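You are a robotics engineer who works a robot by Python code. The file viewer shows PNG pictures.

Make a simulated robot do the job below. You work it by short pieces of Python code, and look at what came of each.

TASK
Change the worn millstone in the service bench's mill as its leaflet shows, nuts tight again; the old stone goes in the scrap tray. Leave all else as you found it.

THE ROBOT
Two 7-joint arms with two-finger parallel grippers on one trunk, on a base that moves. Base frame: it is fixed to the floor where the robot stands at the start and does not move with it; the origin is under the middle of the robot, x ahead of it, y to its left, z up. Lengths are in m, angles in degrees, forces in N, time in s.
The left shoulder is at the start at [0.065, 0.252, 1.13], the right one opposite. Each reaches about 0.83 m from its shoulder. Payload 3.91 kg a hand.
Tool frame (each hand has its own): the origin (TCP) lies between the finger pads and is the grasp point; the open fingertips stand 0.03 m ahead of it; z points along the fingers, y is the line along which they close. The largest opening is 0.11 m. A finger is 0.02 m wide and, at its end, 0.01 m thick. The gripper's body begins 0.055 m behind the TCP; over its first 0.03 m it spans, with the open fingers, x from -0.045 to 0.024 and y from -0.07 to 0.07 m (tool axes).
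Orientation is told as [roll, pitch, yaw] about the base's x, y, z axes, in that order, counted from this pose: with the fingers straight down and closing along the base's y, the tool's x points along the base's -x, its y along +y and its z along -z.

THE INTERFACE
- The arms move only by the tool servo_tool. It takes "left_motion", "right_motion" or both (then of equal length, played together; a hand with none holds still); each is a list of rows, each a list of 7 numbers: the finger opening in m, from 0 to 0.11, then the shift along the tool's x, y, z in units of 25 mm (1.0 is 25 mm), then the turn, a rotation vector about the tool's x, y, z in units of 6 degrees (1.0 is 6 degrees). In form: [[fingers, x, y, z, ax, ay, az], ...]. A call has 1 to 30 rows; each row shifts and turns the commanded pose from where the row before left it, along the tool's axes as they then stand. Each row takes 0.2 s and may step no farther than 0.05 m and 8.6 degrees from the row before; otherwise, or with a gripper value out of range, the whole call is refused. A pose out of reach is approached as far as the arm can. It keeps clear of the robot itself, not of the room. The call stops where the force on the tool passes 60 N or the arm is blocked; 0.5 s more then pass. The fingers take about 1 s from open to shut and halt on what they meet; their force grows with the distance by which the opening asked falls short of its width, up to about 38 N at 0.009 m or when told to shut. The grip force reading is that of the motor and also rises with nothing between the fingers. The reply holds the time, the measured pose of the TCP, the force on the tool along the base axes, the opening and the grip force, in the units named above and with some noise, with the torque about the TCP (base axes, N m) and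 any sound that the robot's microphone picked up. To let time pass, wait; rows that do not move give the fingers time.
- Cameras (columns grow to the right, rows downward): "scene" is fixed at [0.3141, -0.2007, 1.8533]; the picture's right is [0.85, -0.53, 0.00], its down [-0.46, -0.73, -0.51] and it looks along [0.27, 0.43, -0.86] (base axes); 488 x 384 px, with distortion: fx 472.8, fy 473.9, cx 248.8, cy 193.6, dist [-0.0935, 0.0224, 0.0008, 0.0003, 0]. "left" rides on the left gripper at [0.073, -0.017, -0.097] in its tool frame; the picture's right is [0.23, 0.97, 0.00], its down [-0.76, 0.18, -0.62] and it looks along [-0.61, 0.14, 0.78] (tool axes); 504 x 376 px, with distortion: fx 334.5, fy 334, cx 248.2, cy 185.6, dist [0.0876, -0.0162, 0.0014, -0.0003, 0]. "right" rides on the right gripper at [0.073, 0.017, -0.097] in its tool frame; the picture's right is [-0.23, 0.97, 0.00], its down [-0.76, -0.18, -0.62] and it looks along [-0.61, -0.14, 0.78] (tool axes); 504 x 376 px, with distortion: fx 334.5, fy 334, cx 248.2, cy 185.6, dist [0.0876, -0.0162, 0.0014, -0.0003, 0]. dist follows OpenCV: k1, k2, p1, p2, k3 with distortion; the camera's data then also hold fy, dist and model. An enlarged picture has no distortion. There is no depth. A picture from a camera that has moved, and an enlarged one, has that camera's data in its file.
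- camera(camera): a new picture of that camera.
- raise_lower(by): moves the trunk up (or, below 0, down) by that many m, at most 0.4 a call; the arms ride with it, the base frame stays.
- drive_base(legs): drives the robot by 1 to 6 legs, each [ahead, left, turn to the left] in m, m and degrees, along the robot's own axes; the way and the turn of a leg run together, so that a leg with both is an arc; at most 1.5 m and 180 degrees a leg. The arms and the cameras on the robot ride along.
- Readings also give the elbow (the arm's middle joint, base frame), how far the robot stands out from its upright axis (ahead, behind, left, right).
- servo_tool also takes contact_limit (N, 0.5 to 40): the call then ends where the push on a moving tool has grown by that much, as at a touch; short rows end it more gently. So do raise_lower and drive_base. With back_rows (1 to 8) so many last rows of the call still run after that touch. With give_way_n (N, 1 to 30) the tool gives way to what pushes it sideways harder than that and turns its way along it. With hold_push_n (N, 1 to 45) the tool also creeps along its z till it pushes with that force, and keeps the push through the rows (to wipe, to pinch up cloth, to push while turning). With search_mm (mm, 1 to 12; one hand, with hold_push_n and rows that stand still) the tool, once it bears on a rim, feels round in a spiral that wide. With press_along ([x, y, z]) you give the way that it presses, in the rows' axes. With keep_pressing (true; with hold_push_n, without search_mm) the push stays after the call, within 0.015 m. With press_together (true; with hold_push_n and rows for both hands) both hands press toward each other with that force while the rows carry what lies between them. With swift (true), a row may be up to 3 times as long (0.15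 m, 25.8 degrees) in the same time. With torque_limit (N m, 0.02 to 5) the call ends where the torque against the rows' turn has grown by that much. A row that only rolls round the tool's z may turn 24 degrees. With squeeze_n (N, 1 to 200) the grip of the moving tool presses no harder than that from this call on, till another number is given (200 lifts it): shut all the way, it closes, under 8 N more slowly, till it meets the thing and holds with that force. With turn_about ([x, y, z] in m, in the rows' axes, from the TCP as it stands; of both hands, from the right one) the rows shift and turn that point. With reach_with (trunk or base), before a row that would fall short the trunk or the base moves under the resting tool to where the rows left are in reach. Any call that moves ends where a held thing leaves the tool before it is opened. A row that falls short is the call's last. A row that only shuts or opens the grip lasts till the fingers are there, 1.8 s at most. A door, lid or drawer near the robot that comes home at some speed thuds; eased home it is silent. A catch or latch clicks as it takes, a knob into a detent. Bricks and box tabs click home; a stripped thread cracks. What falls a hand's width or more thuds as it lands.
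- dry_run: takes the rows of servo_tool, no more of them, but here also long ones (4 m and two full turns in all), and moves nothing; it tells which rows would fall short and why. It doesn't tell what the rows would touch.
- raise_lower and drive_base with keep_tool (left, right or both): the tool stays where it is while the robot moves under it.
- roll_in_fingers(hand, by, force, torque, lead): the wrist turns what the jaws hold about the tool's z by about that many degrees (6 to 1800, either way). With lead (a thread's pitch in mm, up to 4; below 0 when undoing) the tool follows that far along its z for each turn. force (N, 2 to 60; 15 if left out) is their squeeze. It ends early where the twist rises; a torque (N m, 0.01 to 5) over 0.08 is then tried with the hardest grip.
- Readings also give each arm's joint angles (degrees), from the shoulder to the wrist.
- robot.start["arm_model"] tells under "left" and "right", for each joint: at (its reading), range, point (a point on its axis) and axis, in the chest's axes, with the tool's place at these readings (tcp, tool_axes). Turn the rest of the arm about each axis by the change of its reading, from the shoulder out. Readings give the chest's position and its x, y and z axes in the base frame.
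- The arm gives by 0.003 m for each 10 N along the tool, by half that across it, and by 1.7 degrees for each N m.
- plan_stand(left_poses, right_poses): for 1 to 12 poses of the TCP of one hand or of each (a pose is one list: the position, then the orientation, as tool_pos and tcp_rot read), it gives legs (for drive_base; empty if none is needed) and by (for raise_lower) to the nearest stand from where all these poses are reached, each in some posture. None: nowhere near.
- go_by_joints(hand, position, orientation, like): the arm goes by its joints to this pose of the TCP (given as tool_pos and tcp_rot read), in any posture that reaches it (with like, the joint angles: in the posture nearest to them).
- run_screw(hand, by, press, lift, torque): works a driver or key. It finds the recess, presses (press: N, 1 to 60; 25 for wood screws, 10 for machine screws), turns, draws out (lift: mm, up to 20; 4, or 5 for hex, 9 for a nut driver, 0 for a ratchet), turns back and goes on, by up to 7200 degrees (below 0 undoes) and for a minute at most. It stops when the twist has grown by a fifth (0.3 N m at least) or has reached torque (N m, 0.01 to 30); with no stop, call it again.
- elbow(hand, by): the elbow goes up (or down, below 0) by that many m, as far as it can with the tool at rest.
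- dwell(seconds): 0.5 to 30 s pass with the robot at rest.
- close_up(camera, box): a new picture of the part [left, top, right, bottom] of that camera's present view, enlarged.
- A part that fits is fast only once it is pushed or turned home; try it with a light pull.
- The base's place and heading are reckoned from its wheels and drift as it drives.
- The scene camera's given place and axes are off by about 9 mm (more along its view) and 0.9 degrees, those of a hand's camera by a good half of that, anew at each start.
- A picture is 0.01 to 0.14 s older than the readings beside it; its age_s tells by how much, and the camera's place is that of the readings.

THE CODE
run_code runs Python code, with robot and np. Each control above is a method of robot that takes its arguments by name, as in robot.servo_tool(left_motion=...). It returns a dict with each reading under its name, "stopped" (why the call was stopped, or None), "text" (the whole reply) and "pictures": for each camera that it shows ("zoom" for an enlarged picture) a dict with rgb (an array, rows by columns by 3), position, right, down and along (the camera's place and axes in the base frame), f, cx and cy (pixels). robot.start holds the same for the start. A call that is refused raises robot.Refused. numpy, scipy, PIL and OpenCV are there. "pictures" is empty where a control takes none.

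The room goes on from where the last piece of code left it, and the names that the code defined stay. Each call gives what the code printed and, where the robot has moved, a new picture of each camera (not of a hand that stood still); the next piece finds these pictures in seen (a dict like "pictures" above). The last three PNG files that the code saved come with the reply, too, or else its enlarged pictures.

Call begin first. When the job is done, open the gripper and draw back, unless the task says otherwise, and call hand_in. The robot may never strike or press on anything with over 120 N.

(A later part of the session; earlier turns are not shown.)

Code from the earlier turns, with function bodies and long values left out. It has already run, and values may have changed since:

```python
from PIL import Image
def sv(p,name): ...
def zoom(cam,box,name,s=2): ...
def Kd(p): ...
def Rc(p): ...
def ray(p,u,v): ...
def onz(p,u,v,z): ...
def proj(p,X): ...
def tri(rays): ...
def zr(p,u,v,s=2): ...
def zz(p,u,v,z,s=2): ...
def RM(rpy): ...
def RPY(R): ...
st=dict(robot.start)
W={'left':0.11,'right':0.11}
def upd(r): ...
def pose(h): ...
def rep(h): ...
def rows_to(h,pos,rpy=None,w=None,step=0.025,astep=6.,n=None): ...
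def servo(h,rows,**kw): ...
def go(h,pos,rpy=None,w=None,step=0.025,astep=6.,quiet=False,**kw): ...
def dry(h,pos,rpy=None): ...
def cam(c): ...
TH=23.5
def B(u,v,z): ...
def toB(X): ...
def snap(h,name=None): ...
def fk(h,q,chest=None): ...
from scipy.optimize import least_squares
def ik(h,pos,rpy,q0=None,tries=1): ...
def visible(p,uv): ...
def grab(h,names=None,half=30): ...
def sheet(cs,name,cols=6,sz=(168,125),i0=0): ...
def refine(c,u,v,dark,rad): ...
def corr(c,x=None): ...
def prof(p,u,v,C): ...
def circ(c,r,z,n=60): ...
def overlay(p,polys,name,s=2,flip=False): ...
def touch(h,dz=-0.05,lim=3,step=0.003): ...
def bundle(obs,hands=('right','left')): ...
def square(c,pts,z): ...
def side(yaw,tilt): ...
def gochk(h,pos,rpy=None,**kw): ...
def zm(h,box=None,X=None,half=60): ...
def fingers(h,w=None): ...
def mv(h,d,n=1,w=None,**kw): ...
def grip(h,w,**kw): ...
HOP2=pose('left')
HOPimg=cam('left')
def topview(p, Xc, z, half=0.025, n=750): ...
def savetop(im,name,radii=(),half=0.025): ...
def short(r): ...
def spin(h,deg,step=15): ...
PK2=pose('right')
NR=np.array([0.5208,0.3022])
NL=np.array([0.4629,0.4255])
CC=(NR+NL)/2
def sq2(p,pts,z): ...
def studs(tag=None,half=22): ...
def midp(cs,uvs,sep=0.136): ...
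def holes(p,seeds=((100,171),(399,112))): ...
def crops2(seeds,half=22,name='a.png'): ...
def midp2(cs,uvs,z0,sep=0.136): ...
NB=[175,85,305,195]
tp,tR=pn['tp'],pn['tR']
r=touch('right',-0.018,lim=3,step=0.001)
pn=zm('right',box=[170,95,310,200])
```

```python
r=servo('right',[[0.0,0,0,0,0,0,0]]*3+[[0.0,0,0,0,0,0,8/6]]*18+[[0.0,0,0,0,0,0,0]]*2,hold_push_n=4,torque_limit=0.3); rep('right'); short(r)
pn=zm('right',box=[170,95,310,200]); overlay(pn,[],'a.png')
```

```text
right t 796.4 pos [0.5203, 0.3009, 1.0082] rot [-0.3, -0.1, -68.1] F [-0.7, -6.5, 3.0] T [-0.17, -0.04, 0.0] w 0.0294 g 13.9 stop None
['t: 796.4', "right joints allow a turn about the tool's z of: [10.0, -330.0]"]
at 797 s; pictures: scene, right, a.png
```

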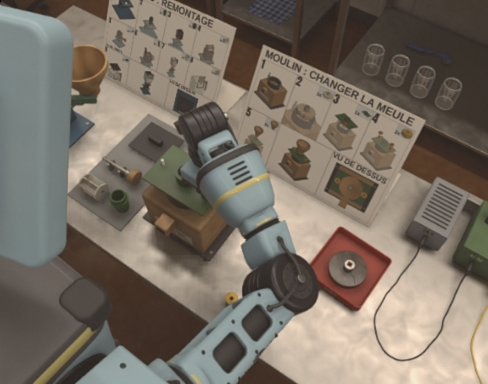

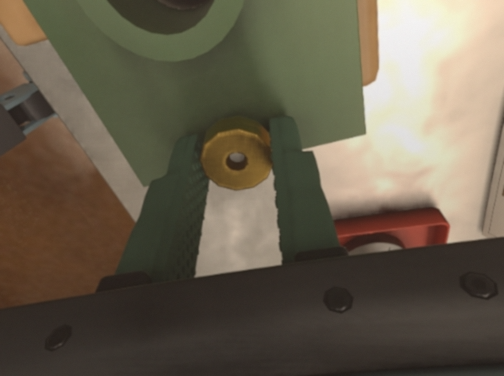

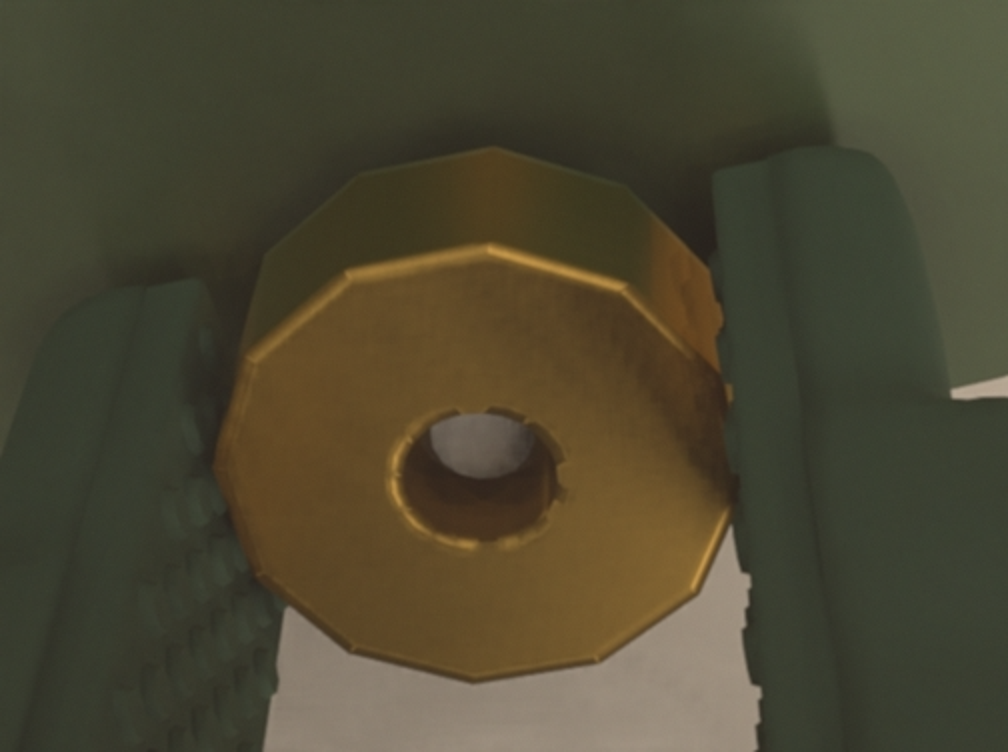

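```python
grip('right',0.04)
spin('right',150)
go('right',[0.5209,0.3021,1.0092],[0,0,82],w=0.04)
r=upd(robot.roll_in_fingers(hand='right',by=900,force=15,lead=1.25)); short(r); rep('right')
W['right']=st['right_width'] if st['right_gripper_force']<3 else 0.0
pn=zm('right',box=[170,95,310,200]); overlay(pn,[],'a.png')
```

```text
right t 798.7 pos [0.5203, 0.3008, 1.0083] rot [-0.2, -0.3, -68.1] F [-0.3, 0.1, 0.0] T [0.01, 0.0, -0.01] w 0.0403 g 0.0 stop None
   meanF [-0.12, -0.08, -0.39] []
right t 801.2 pos [0.5208, 0.3046, 1.0066] rot [-0.3, 0.0, 81.8] F [0.1, 0.0, 0.6] T [-0.05, 0.0, 0.02] w 0.0403 g 0.1 stop None
right t 801.6 pos [0.5196, 0.3003, 1.0096] rot [0.3, -0.3, 81.8] F [0.2, 0.3, -0.2] T [-0.01, 0.02, 0.0] w 0.0403 g 0.1 stop None
['t: 858.3', 'fingers rolled: 900.0', 'strokes: 7']
right t 858.3 pos [0.5214, 0.3015, 1.0061] rot [0.5, 0.4, 81.8] F [-0.3, -0.5, 0.0] T [-0.04, 0.01, -0.01] w 0.0444 g 0.0 stop None
at 859 s; pictures: scene, right, a.png
```

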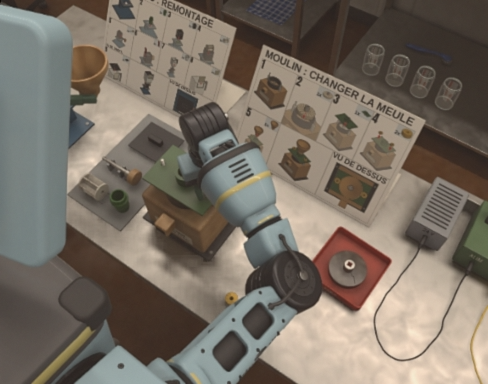

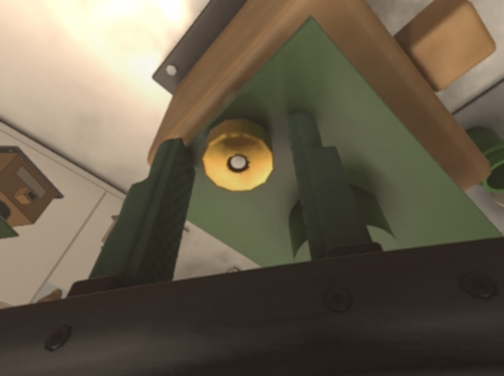

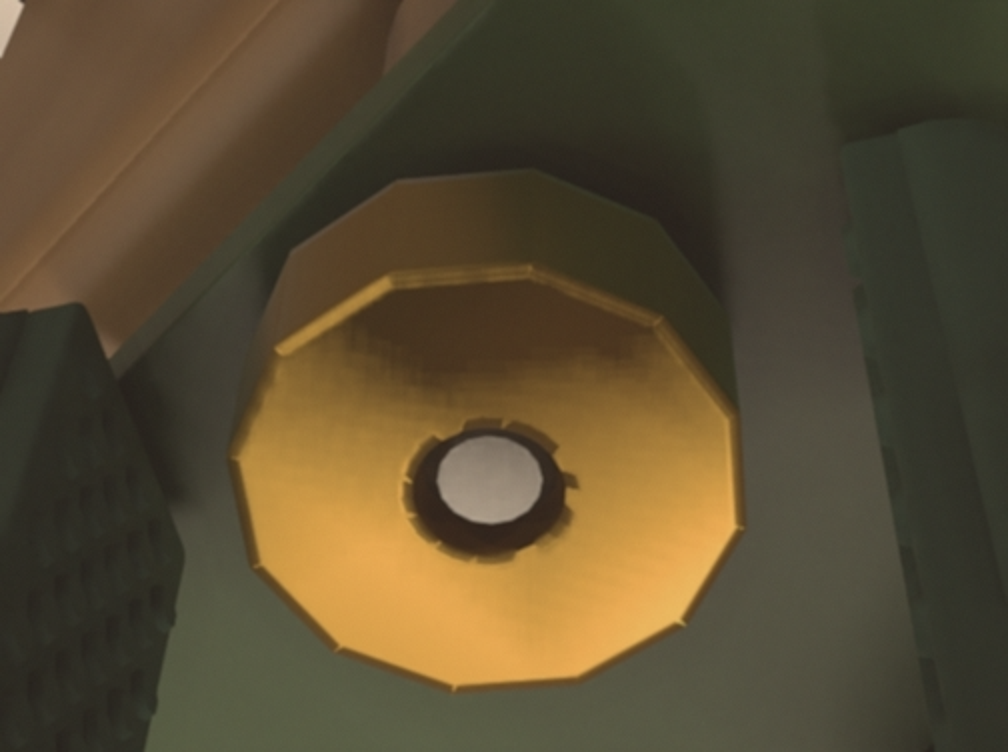

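```python
r=upd(robot.roll_in_fingers(hand='right',by=720,force=15,torque=0.5,lead=1.25)); short(r); rep('right')
W['right']=st['right_width'] if st['right_gripper_force']<3 else 0.0
pn=zm('right',box=[170,95,310,200]); overlay(pn,[],'a.png')
im,f=topview(pn,np.r_[NR,0],0.9865); savetop(im,'b.png')
```

```text
['t: 913.2', 'fingers rolled: 529.0', 'strokes: 7', 'stopped: it turns too hard, or the strokes slip, at about 0.45 N m']
right t 913.2 pos [0.5204, 0.3018, 1.0046] rot [0.6, 0.9, 80.4] F [0.7, 0.0, 0.0] T [0.01, -0.02, -0.01] w 0.0425 g 0.1 stop it turns too hard, or the strokes slip, at about 0.45 N m
at 914 s; pictures: scene, a.png, b.png
```

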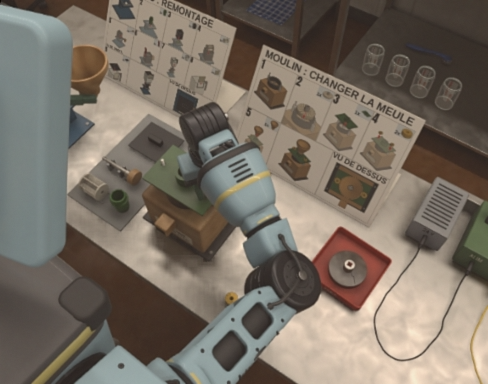

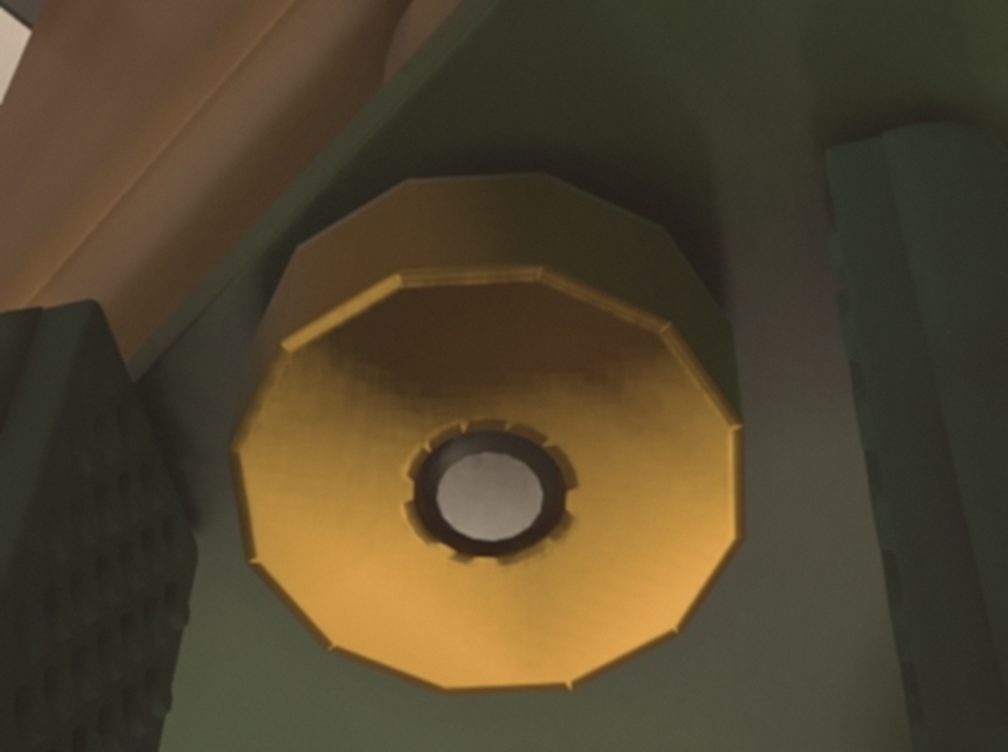

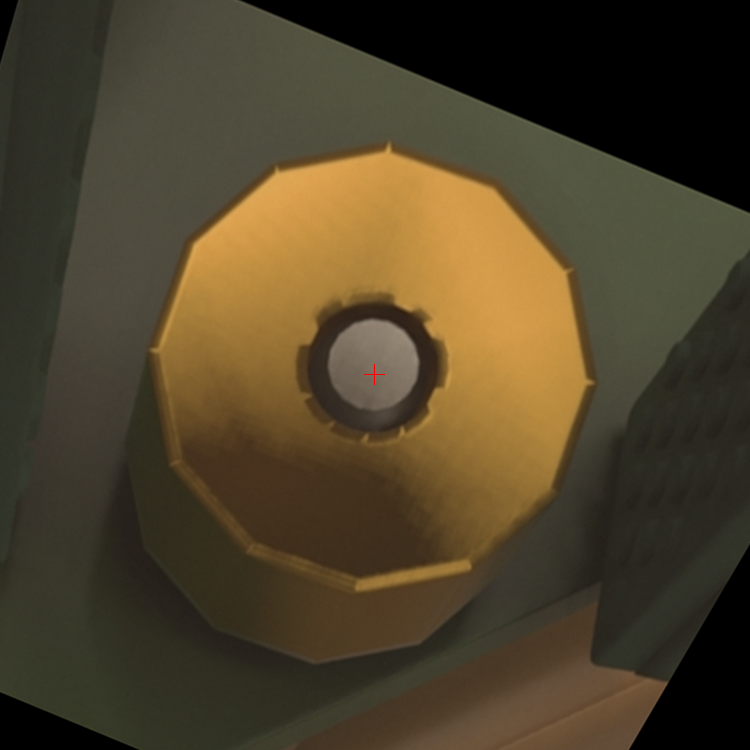

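```python
mv('right',[0,0,0.055],n=5,w=0.046)
gochk('right',B(0.50,-0.07,1.06),[0,0,76],w=0.046)
P2=PK2[0]
gochk('right',[P2[0],P2[1],0.85],[0,0,76])
pr=zm('right',X=np.r_[P2[:2],0.813],half=45)
im,f=topview(pr,P2,0.812); savetop(im,'a.png',(0.0042,0.015)); print(pr['tp']-P2)
```

```text
right t 915.1 pos [0.5213, 0.3018, 1.0611] rot [0.6, 0.9, 80.4] F [0.3, -0.6, 0.0] T [0.0, 0.01, 0.04] w 0.0455 g 0.0 stop None
right t 917.0 pos [0.4872, 0.134, 1.06] rot [0.0, -0.2, 76.0] F [-0.2, -0.5, 0.1] T [0.01, 0.0, 0.01] w 0.0455 g 0.2 stop None
   q [87.5, 41.2, -76.6, 122.5, 85.1, -99.1, 27.5] [ 0.4186 -0.3654  1.2015]
right t 919.2 pos [0.463, 0.1254, 0.8484] rot [0.1, -0.2, 76.2] F [0.1, 0.7, -0.7] T [-0.02, -0.01, 0.0] w 0.0455 g 0.0 stop None
   q [68.0, 39.5, -92.3, 114.1, 58.2, -80.0, 25.5] [ 0.3888 -0.3587  1.1057]
[-0.0021 -0.0018  0.0174]
at 920 s; pictures: scene, right, a.png
```

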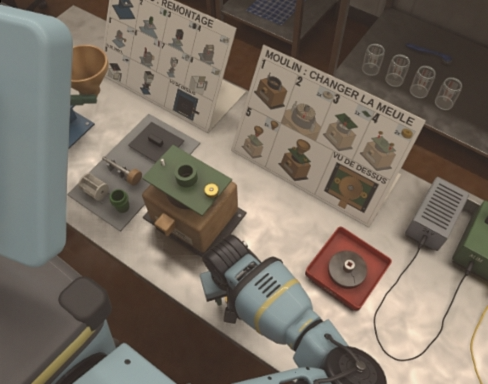

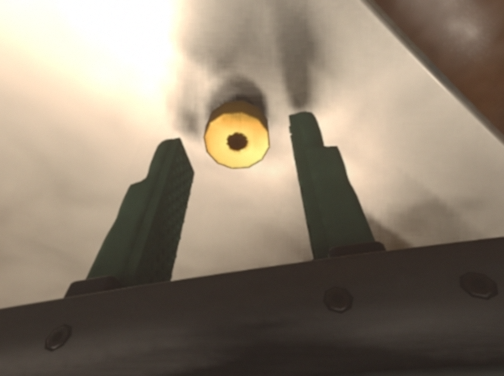

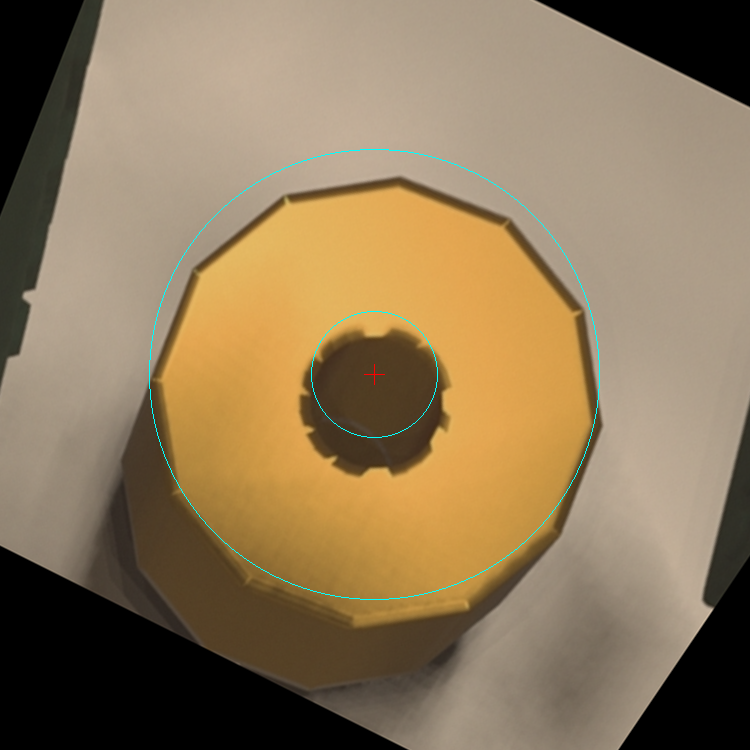

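```python
servo('right',[[0.046,0,0,0,0,0,7/6]])
mv('right',[-0.0001,0.0003,-0.01],n=3,contact_limit=4)
touch('right',-0.012,lim=3,step=0.0015)
mv('right',[0,0,0.001])
grip('right',0.036)
grip('right',0.0,squeeze_n=15)
N2=pose('right')
mv('right',[0,0,0.03],n=3)
gochk('right',B(0.52,-0.06,1.065),[0,0,76])
gochk('right',[NL[0],NL[1],1.065],[0,0,76],step=0.02)
gochk('right',[NL[0],NL[1],1.054],[0,0,76],step=0.004)
pn=zm('right',box=NB); overlay(pn,[np.r_[NL,0.9875]],'a.png')
```

```text
right t 921.2 pos [0.4631, 0.1276, 0.8387] rot [0.1, 0.1, 68.9] F [0.7, 0.0, 0.5] T [0.0, 0.03, 0.0] w 0.0455 g 0.0 stop None
right t 923.3 pos [0.4638, 0.1285, 0.8302] rot [0.0, 0.1, 68.9] F [0.5, -0.7, 0.2] T [-0.01, 0.01, 0.01] w 0.0455 g 0.0 stop stopped in row 8 (right hand): the force on the tool changed by as much as was asked; the commanded pose now lies on the row's line, as far along as the tool got
right t 923.8 pos [0.463, 0.1279, 0.8301] rot [0.0, 0.1, 68.9] F [0.6, -0.2, -0.7] T [-0.02, -0.03, -0.04] w 0.0455 g 0.0 stop None
right t 925.4 pos [0.4631, 0.1281, 0.8302] rot [0.0, 0.1, 68.9] F [-0.1, 0.0, -0.1] T [-0.01, 0.01, 0.0] w 0.0367 g 0.1 stop None
   meanF [0.2, 0.08, 0.05] []
right t 926.8 pos [0.4631, 0.1281, 0.8302] rot [0.0, 0.1, 68.9] F [0.4, -0.1, -1.0] T [-0.01, -0.03, -0.02] w 0.0283 g 12.8 stop None
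   meanF [0.13, -0.19, 0.09] []
right t 927.9 pos [0.4631, 0.1275, 0.8628] rot [0.0, 0.2, 68.9] F [-0.3, 0.2, -0.6] T [0.02, 0.0, 0.01] w 0.0283 g 13.3 stop None
right t 930.1 pos [0.5009, 0.1546, 1.0629] rot [-0.1, -0.2, 76.2] F [1.0, -1.1, -0.7] T [0.02, 0.02, 0.01] w 0.0283 g 13.0 stop None
   q [87.7, 37.9, -75.7, 117.7, 84.6, -100.2, 25.7] [ 0.429  -0.3508  1.2001]
right t 933.4 pos [0.463, 0.4229, 1.0639] rot [0.1, 0.0, 76.2] F [-0.4, -0.2, -0.2] T [0.02, -0.01, -0.02] w 0.0283 g 13.1 stop None
   q [93.6, -10.5, -80.0, 62.7, 79.5, -97.0, 19.6] [ 0.4718 -0.0789  1.2248]
right t 934.3 pos [0.4632, 0.4261, 1.0556] rot [0.0, 0.0, 75.7] F [-0.5, 0.6, -1.9] T [-0.02, 0.02, 0.01] w 0.0283 g 12.9 stop None
   q [92.7, -11.1, -80.5, 61.7, 78.8, -96.2, 19.6] [ 0.4705 -0.0725  1.2167]
at 935 s; pictures: scene, right, a.png
```

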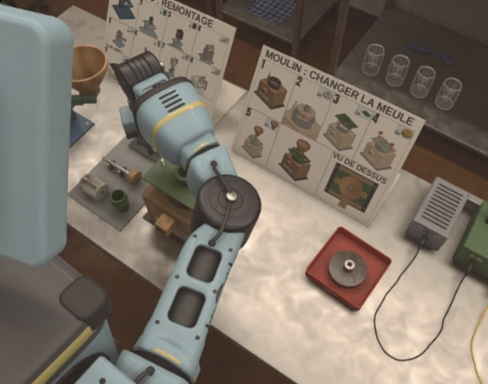

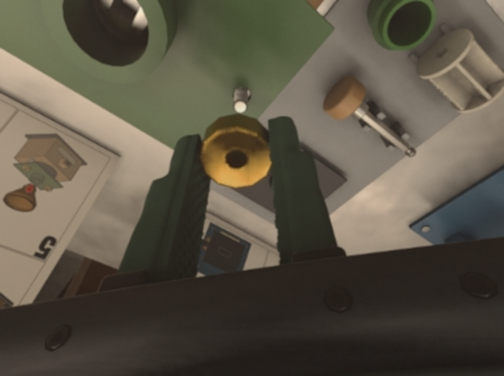

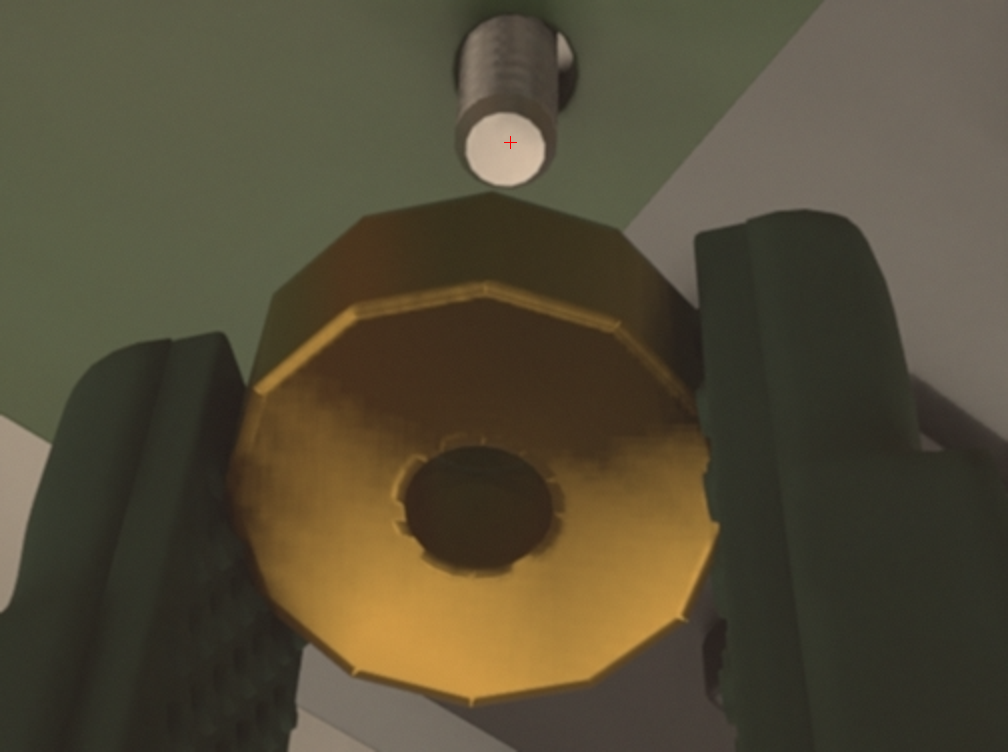

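```python
tp,tR=pn['tp'],pn['tR']
nt=zz(pn,477,505,tp[2]-0.019); stp=zz(pn,505,149,0.9845); d=(stp-nt)[:2]; print(d,tp)
d=d*0.8
mv('right',[d[0],d[1],-0.032],n=6)
r=touch('right',-0.018,lim=3,step=0.001); short(r)
pn=zm('right',box=[170,95,310,200]); overlay(pn,[],'a.png')
```

```text
[0.0003 0.0019] [0.4633 0.4259 1.0557]
right t 936.5 pos [0.4637, 0.4271, 1.0238] rot [0.0, 0.0, 75.7] F [0.0, -0.3, -0.3] T [0.0, 0.01, 0.03] w 0.0283 g 12.8 stop None
right t 940.3 pos [0.4636, 0.4274, 1.0097] rot [0.0, 0.0, 75.8] F [0.3, -0.3, 0.5] T [-0.03, 0.03, 0.03] w 0.0278 g 14.0 stop stopped in row 17 (right hand): the force on the tool changed by as much as was asked; the commanded pose now lies on the row's line, as far along as the tool got
['t: 940.3', "right joints allow a turn about the tool's z of: [160.0, -190.0]", "stopped in row 17 (right hand): the force on the tool changed by as much as was asked; the commanded pose now lies on the row's line, as far along as the tool got"]
at 941 s; pictures: scene, right, a.png
```

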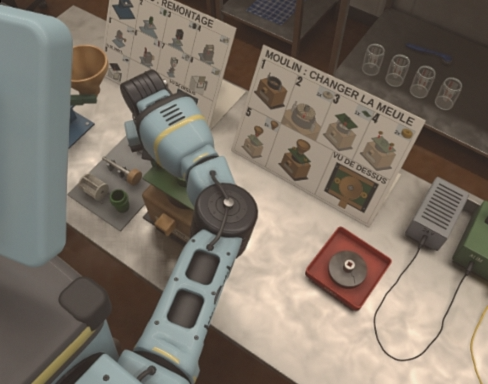

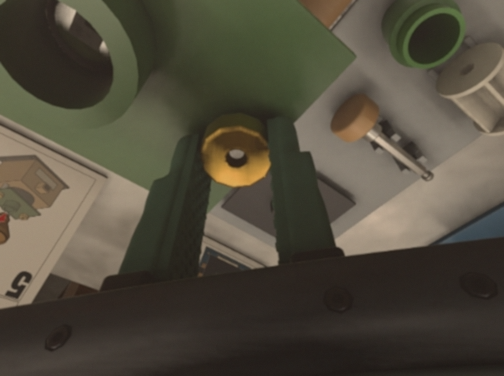

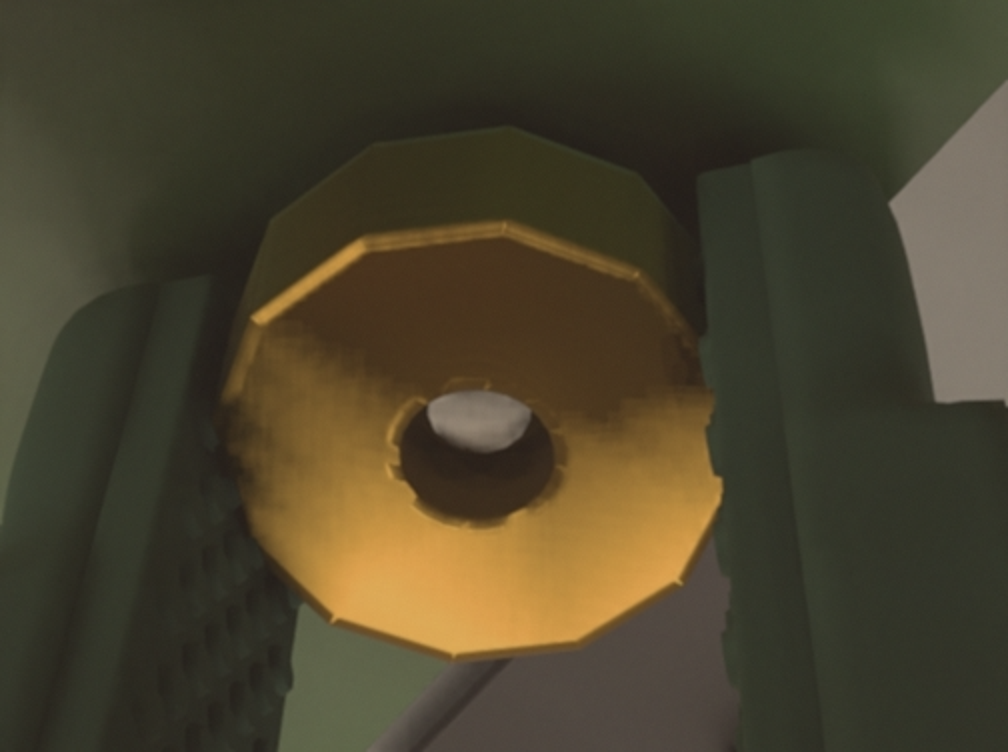

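```python
grip('right',0.038)
servo('right',[[0.038,0.0018/0.025,0,0,0,0,0],[0.038,0,0,0,0,0,0]]); rep('right')
grip('right',0.0,squeeze_n=15)
pn=zm('right',box=[170,95,310,200]); overlay(pn,[],'b.png')
r=servo('right',[[0.0,0,0,0,0,0,0]]*3+[[0.0,0,0,0,0,0,8/6]]*18+[[0.0,0,0,0,0,0,0]]*2,hold_push_n=4,torque_limit=0.3); rep('right'); short(r)
pn=zm('right',box=[170,95,310,200]); overlay(pn,[],'a.png')
```

```text
right t 941.8 pos [0.4636, 0.4275, 1.0096] rot [0.0, 0.0, 75.8] F [0.0, 0.1, 0.5] T [-0.02, 0.04, -0.02] w 0.0373 g 0.0 stop None
   meanF [0.06, -0.14, -0.13] []
right t 942.3 pos [0.4648, 0.4254, 1.0104] rot [0.0, 0.0, 75.8] F [-1.3, -0.6, -0.3] T [0.02, 0.01, 0.02] w 0.0373 g 0.0 stop None
right t 943.7 pos [0.4644, 0.4257, 1.0103] rot [0.1, 0.0, 75.8] F [0.3, 0.4, 0.6] T [0.0, 0.04, 0.03] w 0.0272 g 13.8 stop None
   meanF [-0.36, 0.11, 0.15] []
right t 949.1 pos [0.4637, 0.4242, 1.0101] rot [-0.1, 0.0, -68.3] F [0.5, -0.2, 4.5] T [0.01, 0.01, 0.0] w 0.0273 g 13.9 stop None
['t: 949.1', "right joints allow a turn about the tool's z of: [10.0, -330.0]"]
at 950 s; pictures: scene, right, b.png, a.png
```

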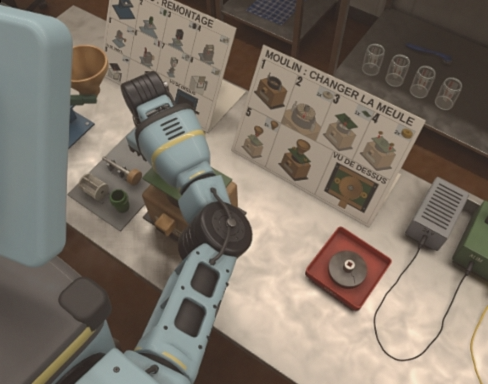

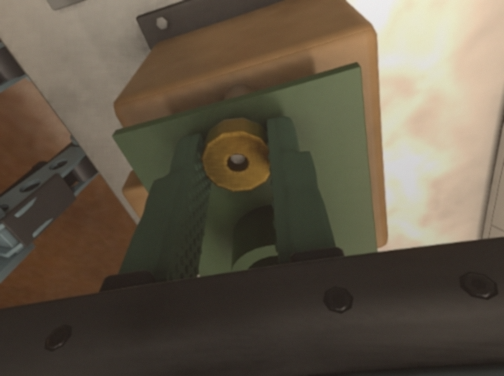

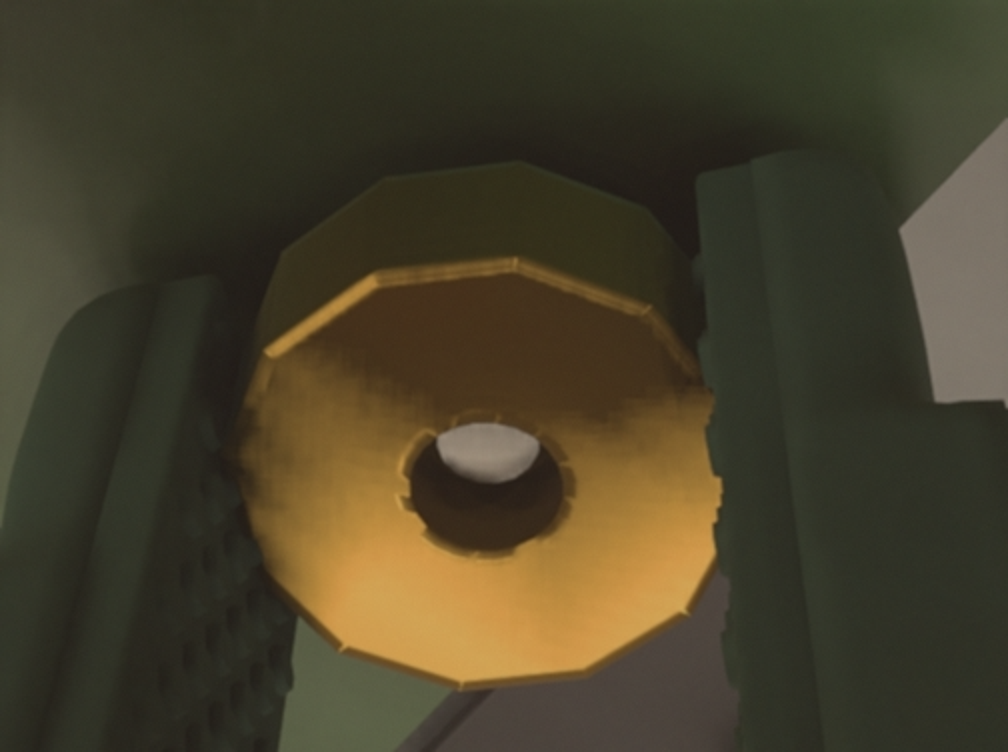

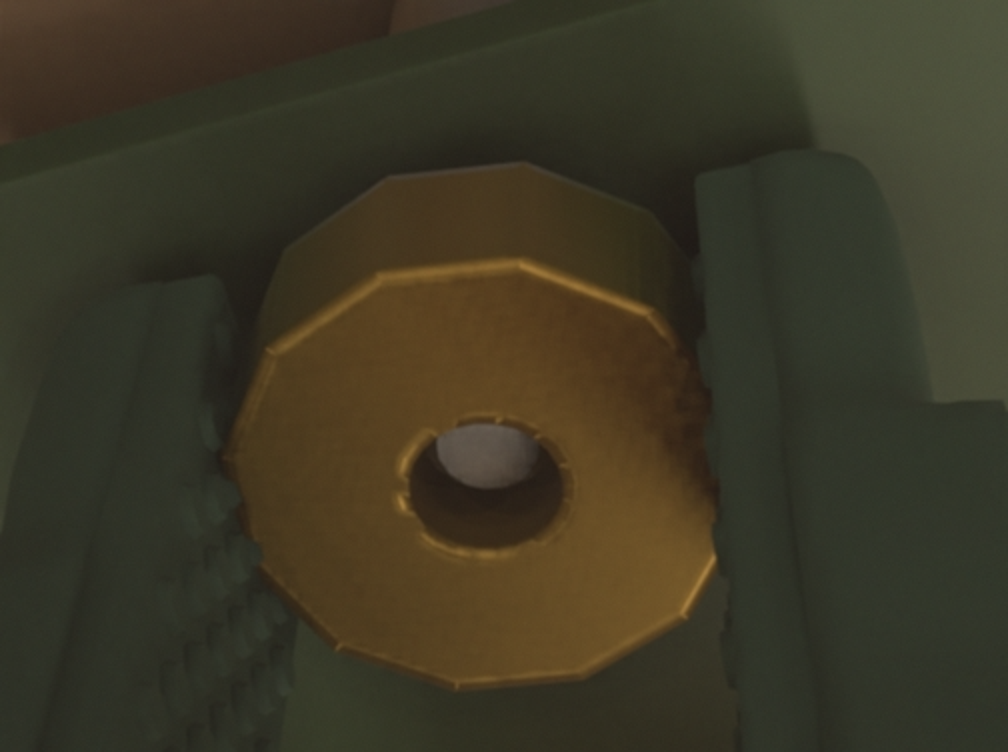

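```python
grip('right',0.04)
spin('right',150)
r=upd(robot.roll_in_fingers(hand='right',by=900,force=15,lead=1.25)); short(r); rep('right')
W['right']=st['right_width'] if st['right_gripper_force']<3 else 0.0
pn=zm('right',box=[170,95,310,200]); overlay(pn,[],'a.png')
```

```text
right t 951.0 pos [0.4637, 0.4243, 1.0103] rot [-0.1, 0.0, -68.3] F [-1.4, 0.0, 0.0] T [-0.03, 0.02, 0.02] w 0.0405 g 0.2 stop None
   meanF [-0.09, -0.17, -0.07] []
right t 953.4 pos [0.4636, 0.4255, 1.0084] rot [0.3, 0.2, 82.0] F [-0.5, 0.6, 1.1] T [-0.03, 0.01, 0.01] w 0.0405 g 0.1 stop None
['t: 1019.8', 'fingers rolled: 836.0', 'strokes: 7']
right t 1019.8 pos [0.4631, 0.4245, 1.005] rot [0.4, -0.5, 145.5] F [0.2, 0.1, 0.2] T [0.03, -0.01, 0.0] w 0.0445 g 0.0 stop None
at 1020 s; pictures: scene, right, a.png
```

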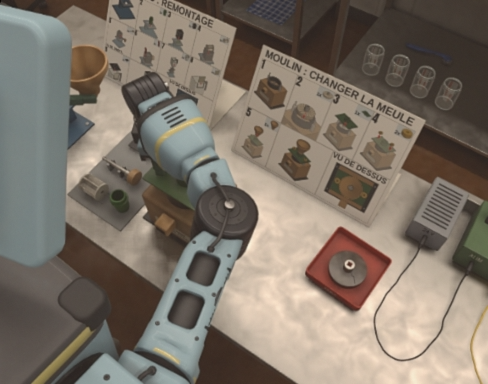

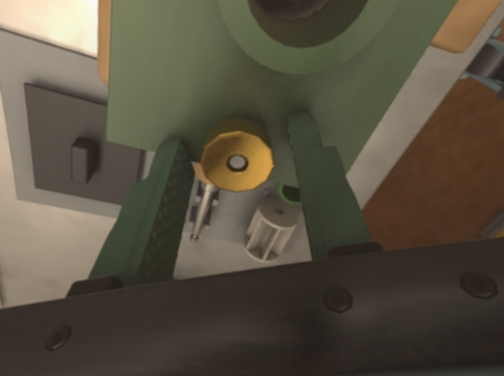

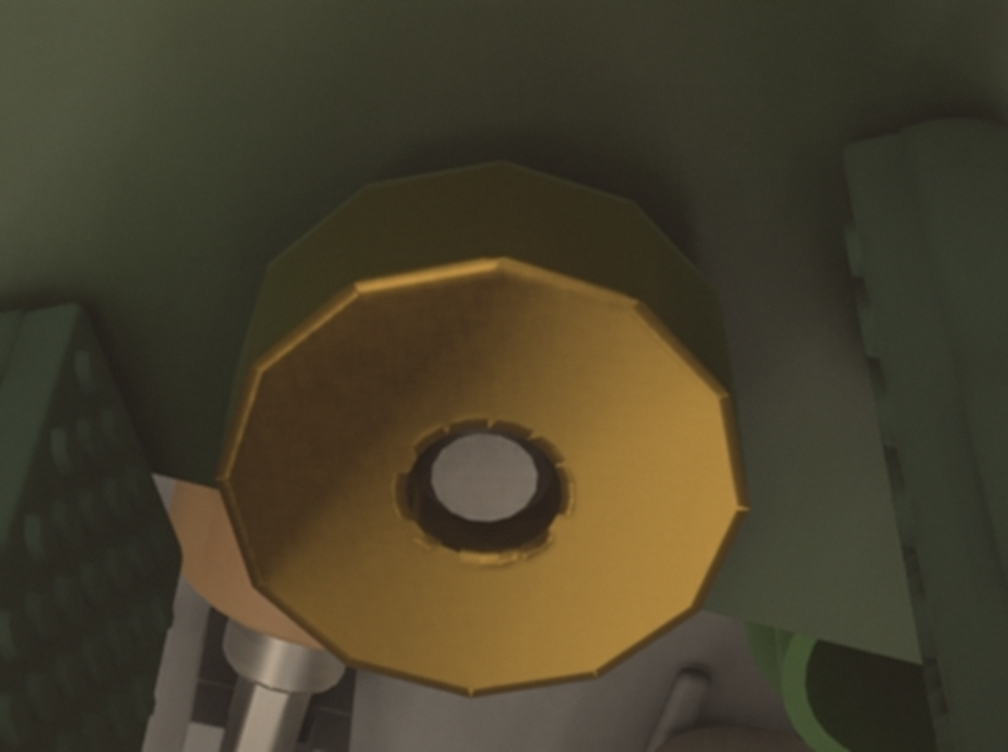

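```python
mv('right',[0,0,0.001])
for k in range(2):
    r=upd(robot.roll_in_fingers(hand='right',by=720,force=15,torque=0.5,lead=1.25)); short(r); rep('right')
    W['right']=st['right_width'] if st['right_gripper_force']<3 else 0.0
    if r['stopped']: break
pn=zm('right',box=[170,95,310,200]); overlay(pn,[],'a.png')
im,f=topview(pn,np.r_[NL,0],0.9865); savetop(im,'b.png')
```

```text
right t 1020.8 pos [0.4616, 0.4266, 1.006] rot [0.4, -0.5, 145.5] F [0.6, 0.0, 0.4] T [0.01, -0.01, 0.03] w 0.0445 g 0.1 stop None
['t: 1068.3', 'fingers rolled: 517.0', 'strokes: 8', 'stopped: the twist at the wrist rose to the torque asked for']
right t 1068.3 pos [0.4634, 0.4261, 1.0036] rot [-0.1, 0.8, -50.9] F [-0.2, 1.1, 0.1] T [0.0, 0.01, 0.0] w 0.0448 g 0.1 stop the twist at the wrist rose to the torque asked for
at 1069 s; pictures: scene, right, a.png, b.png
```

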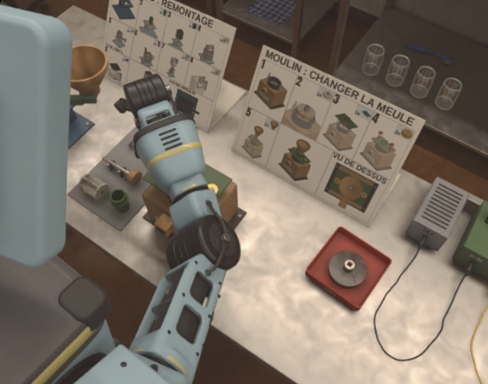

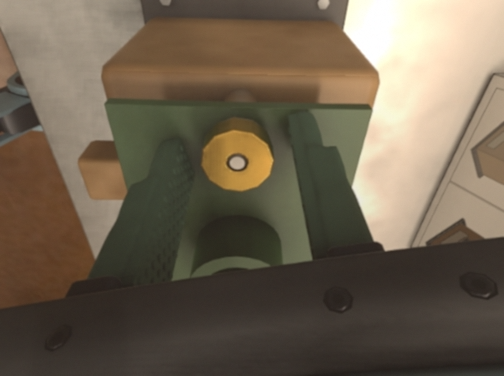

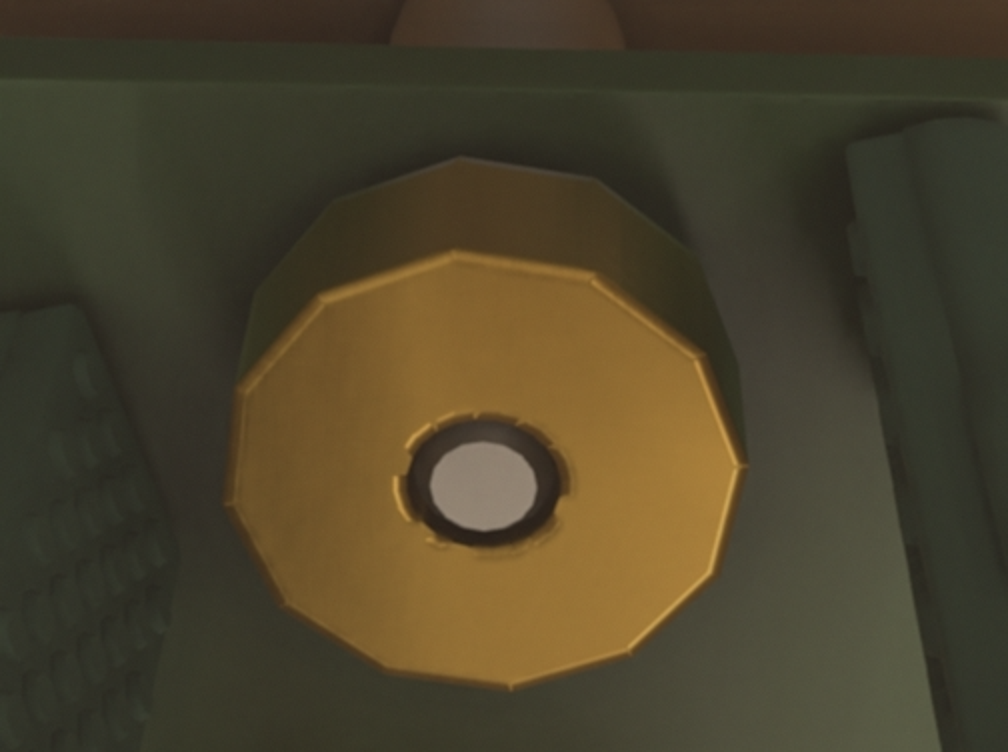

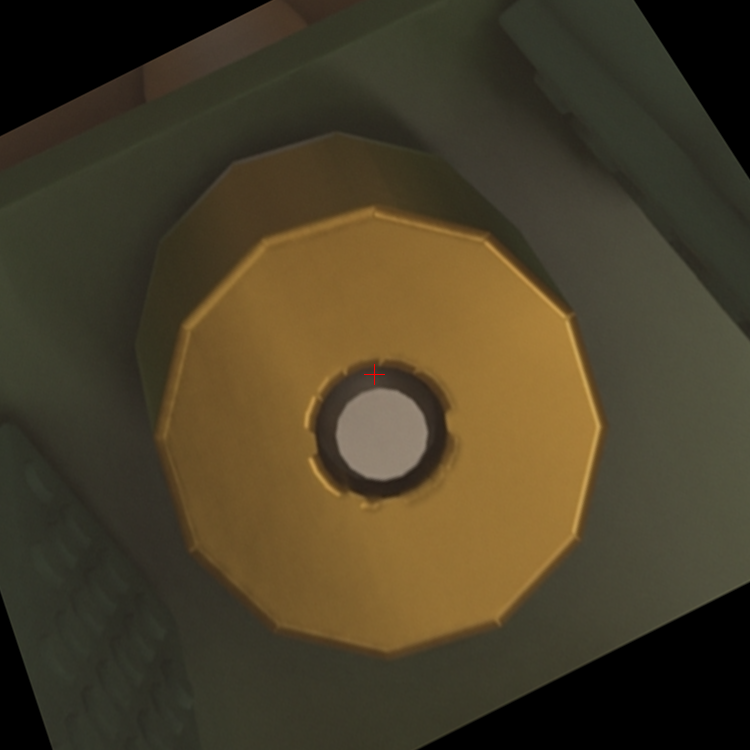

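```python
mv('right',[0,0,0.055],n=5,w=0.046)
spin('right',122)
gochk('right',[NR[0],NR[1],1.06],[0,0,71],w=0.046,step=0.02)
gochk('right',[NR[0],NR[1],1.015],[0,0,71],w=0.044,step=0.008)
touch('right',-0.016,lim=3,step=0.0015)
p,_=pose('right'); mv('right',[NR[0]-p[0],NR[1]-p[1],0.002])
pn=zm('right',box=[170,95,310,200]); overlay(pn,[],'b.png')
grip('right',0.0,squeeze_n=200)
y0=st['right_tcp_rot'][2]
for k in range(4):
    r=servo('right',[[0.0,0,0,0,0,0,1.0/6]]*3+[[0.0,0,0,0,0,0,0]]*2,torque_limit=0.3); rep('right'); short(r)
    if r['stopped'] or abs(st['right_ft_torque'][2])>0.4: break
pn=zm('right',box=[170,95,310,200]); overlay(pn,[],'a.png')
```

```text
right t 1070.3 pos [0.4622, 0.4234, 1.0592] rot [0.0, 0.6, -50.8] F [0.0, -0.7, 0.1] T [-0.01, 0.01, 0.03] w 0.046 g 0.0 stop None
right t 1072.4 pos [0.4643, 0.4246, 1.0602] rot [0.9, -0.3, 71.3] F [0.5, 0.0, 0.4] T [0.03, 0.01, 0.02] w 0.046 g 0.1 stop None
right t 1074.3 pos [0.5204, 0.3037, 1.0572] rot [-0.1, -0.3, 70.7] F [-0.1, 0.3, -0.2] T [0.0, 0.0, 0.0] w 0.046 g 0.0 stop None
   q [89.0, 12.3, -76.5, 87.1, 78.7, -100.3, 25.6] [ 0.4783 -0.2113  1.1953]
right t 1075.9 pos [0.5193, 0.3007, 1.0165] rot [-0.1, 0.2, 71.3] F [-0.3, 0.2, 0.2] T [-0.03, 0.03, -0.01] w 0.0439 g 0.1 stop None
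   q [85.8, 12.7, -79.7, 86.6, 76.4, -96.5, 24.5] [ 0.4766 -0.2132  1.1772]
right t 1078.7 pos [0.5193, 0.3, 1.0039] rot [-0.1, 0.2, 71.3] F [0.0, 0.8, 1.1] T [-0.01, 0.02, 0.01] w 0.0439 g 0.0 stop stopped in row 11 (right hand): the force on the tool changed by as much as was asked; the commanded pose now lies on the row's line, as far along as the tool got
right t 1079.2 pos [0.5216, 0.3029, 1.0056] rot [-0.2, 0.2, 71.3] F [-0.7, -0.5, 0.2] T [0.0, 0.0, -0.03] w 0.0439 g 0.0 stop None
right t 1080.9 pos [0.5217, 0.3027, 1.0054] rot [-0.2, 0.2, 71.3] F [-0.2, 0.2, 0.2] T [-0.01, -0.01, 0.01] w 0.0287 g 38.2 stop None
   meanF [0.04, 0.05, -0.06] []
right t 1081.8 pos [0.5218, 0.3027, 1.0054] rot [-0.1, 0.1, 70.5] F [1.0, 0.3, -0.1] T [-0.02, -0.02, -0.08] w 0.0287 g 38.3 stop stopped in row 3 (right hand): the torque grew by the amount asked; the commanded pose is now the measured one
['t: 1081.8', "right joints allow a turn about the tool's z of: [150.0, -190.0]", 'stopped in row 3 (right hand): the torque grew by the amount asked; the commanded pose is now the measured one']
at 1082 s; pictures: scene, right, b.png, a.png
```

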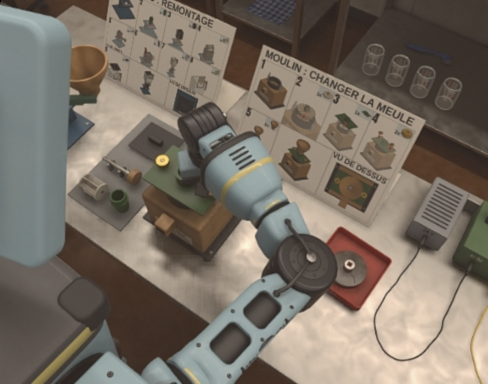

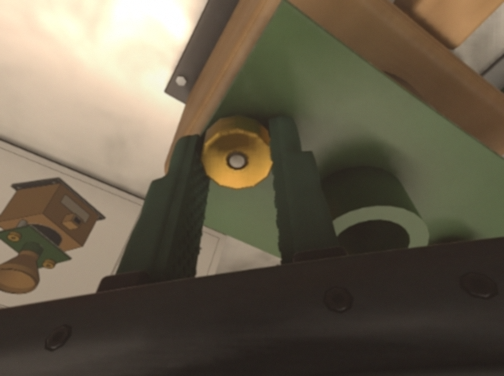

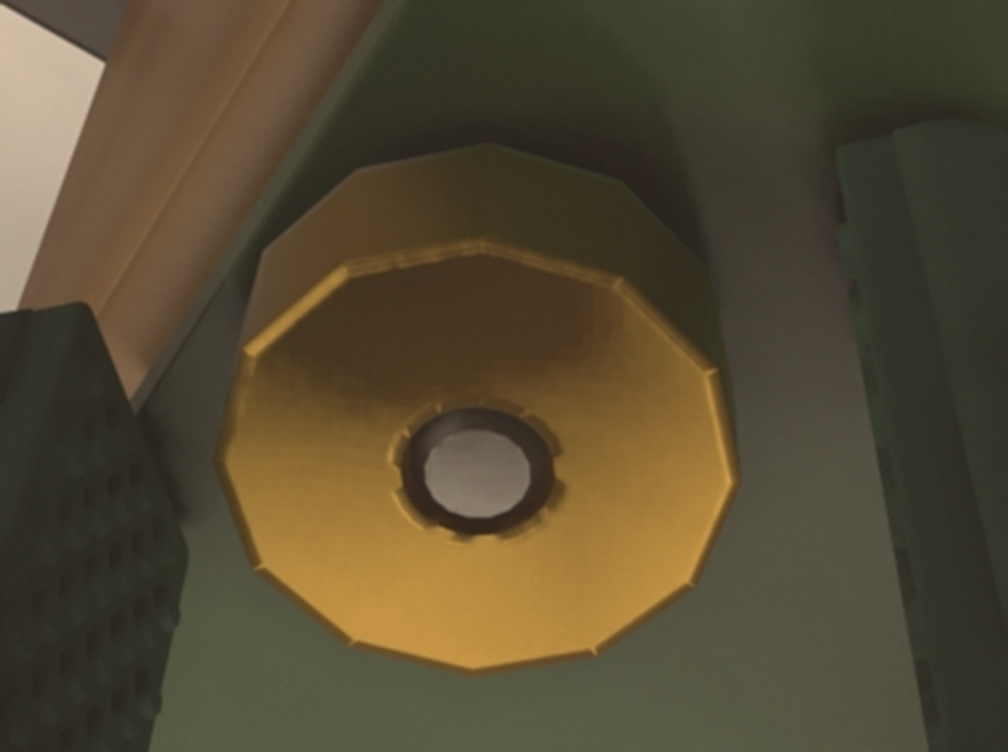

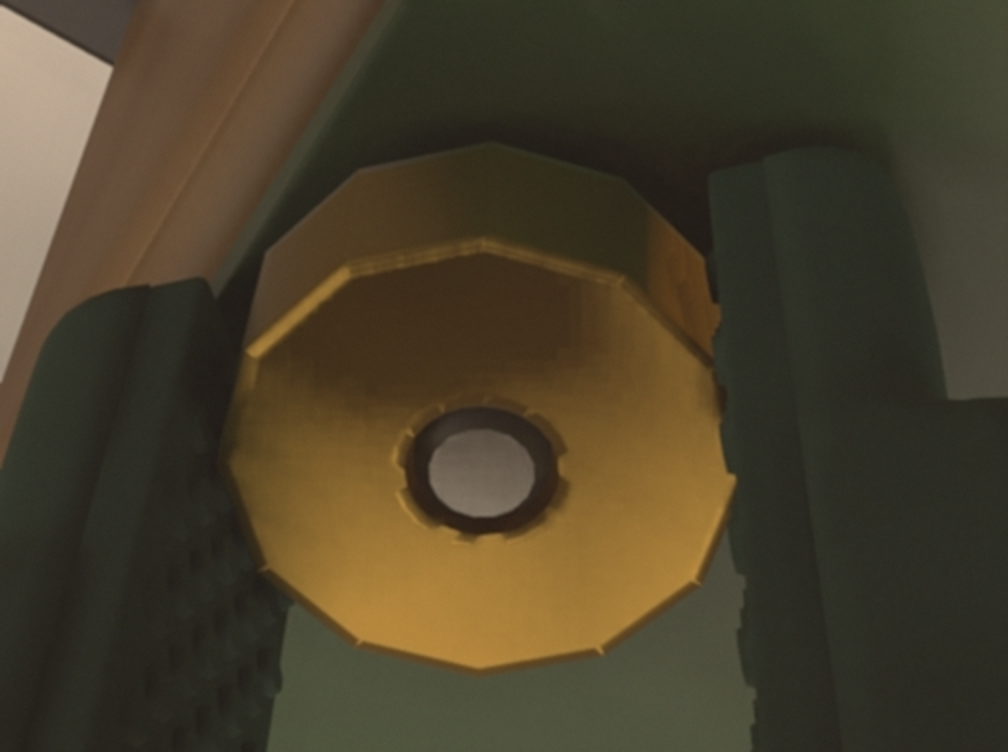

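```python
grip('right',0.046)
mv('right',[0,0,0.055],n=5)
gochk('right',B(0.57,-0.03,1.07),[0,0,TH+70],w=0.11)
gochk('right',B(0.56,-0.05,1.075),[0,-24,TH+75])
im=cam('left')
Image.fromarray((0.5*im['rgb']+0.5*HOPimg['rgb']).astype('uint8')).save('b.png')
print(HOP2[0],RPY(HOP2[1]))
gochk('left',HOP2[0]+[0,0,0.03],HOP2[1],step=0.015)
gochk('left',HOP2[0]+[0,0,0.003],HOP2[1],step=0.005,contact_limit=5)
pr=zm('right',X=np.r_[CC,1.012],half=55); overlay(pr,fingers('left')+[circ(CC,0.024,1.0),circ(CC,0.015,1.02)],'a.png',flip=True)
```

```text
right t 1083.3 pos [0.5218, 0.3028, 1.0054] rot [-0.1, 0.1, 70.5] F [-0.4, 0.2, 0.6] T [0.03, 0.0, 0.01] w 0.0459 g 0.0 stop None
   meanF [0.0, 0.35, 0.17] []
right t 1084.7 pos [0.52, 0.3026, 1.0599] rot [-0.1, 0.1, 70.5] F [0.1, 0.4, 0.3] T [0.01, -0.02, 0.01] w 0.0459 g 0.1 stop None
right t 1086.2 pos [0.5358, 0.1986, 1.071] rot [-0.3, 0.0, 93.9] F [0.4, 0.1, -1.1] T [-0.02, -0.02, -0.03] w 0.1096 g 0.2 stop None
   q [88.6, 30.1, -75.1, 104.4, 82.9, -101.4, 2.2] [ 0.4499 -0.3105  1.2041]
right t 1087.6 pos [0.5339, 0.1778, 1.0749] rot [0.1, -23.9, 98.2] F [-1.0, 0.4, 0.4] T [-0.02, -0.02, 0.03] w 0.1096 g 0.1 stop None
   q [78.4, 45.0, -64.9, 115.8, 84.2, -81.5, -8.0] [ 0.3937 -0.385   1.1705]
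[0.4823 0.3653 1.0393] [  0.4  82.9 156.1]
left t 1092.2 pos [0.4833, 0.367, 1.0706] rot [0.5, 82.7, 156.3] F [-1.0, 0.2, -1.7] T [0.02, 0.01, -0.05] w 0.0459 g 22.5 stop None
   q [83.3, 49.0, -102.5, 123.8, 147.5, 31.1, 105.3] [0.3777 0.5671 1.1783]
left t 1093.9 pos [0.4808, 0.3655, 1.0414] rot [0.7, 82.8, 156.5] F [-1.1, 0.3, -1.5] T [-0.03, 0.02, 0.0] w 0.0459 g 22.1 stop None
   q [78.5, 48.3, -102.1, 121.5, 140.8, 30.8, 108.3] [0.3734 0.5648 1.1607]
at 1094 s; pictures: scene, right, left, b.png, a.png
```

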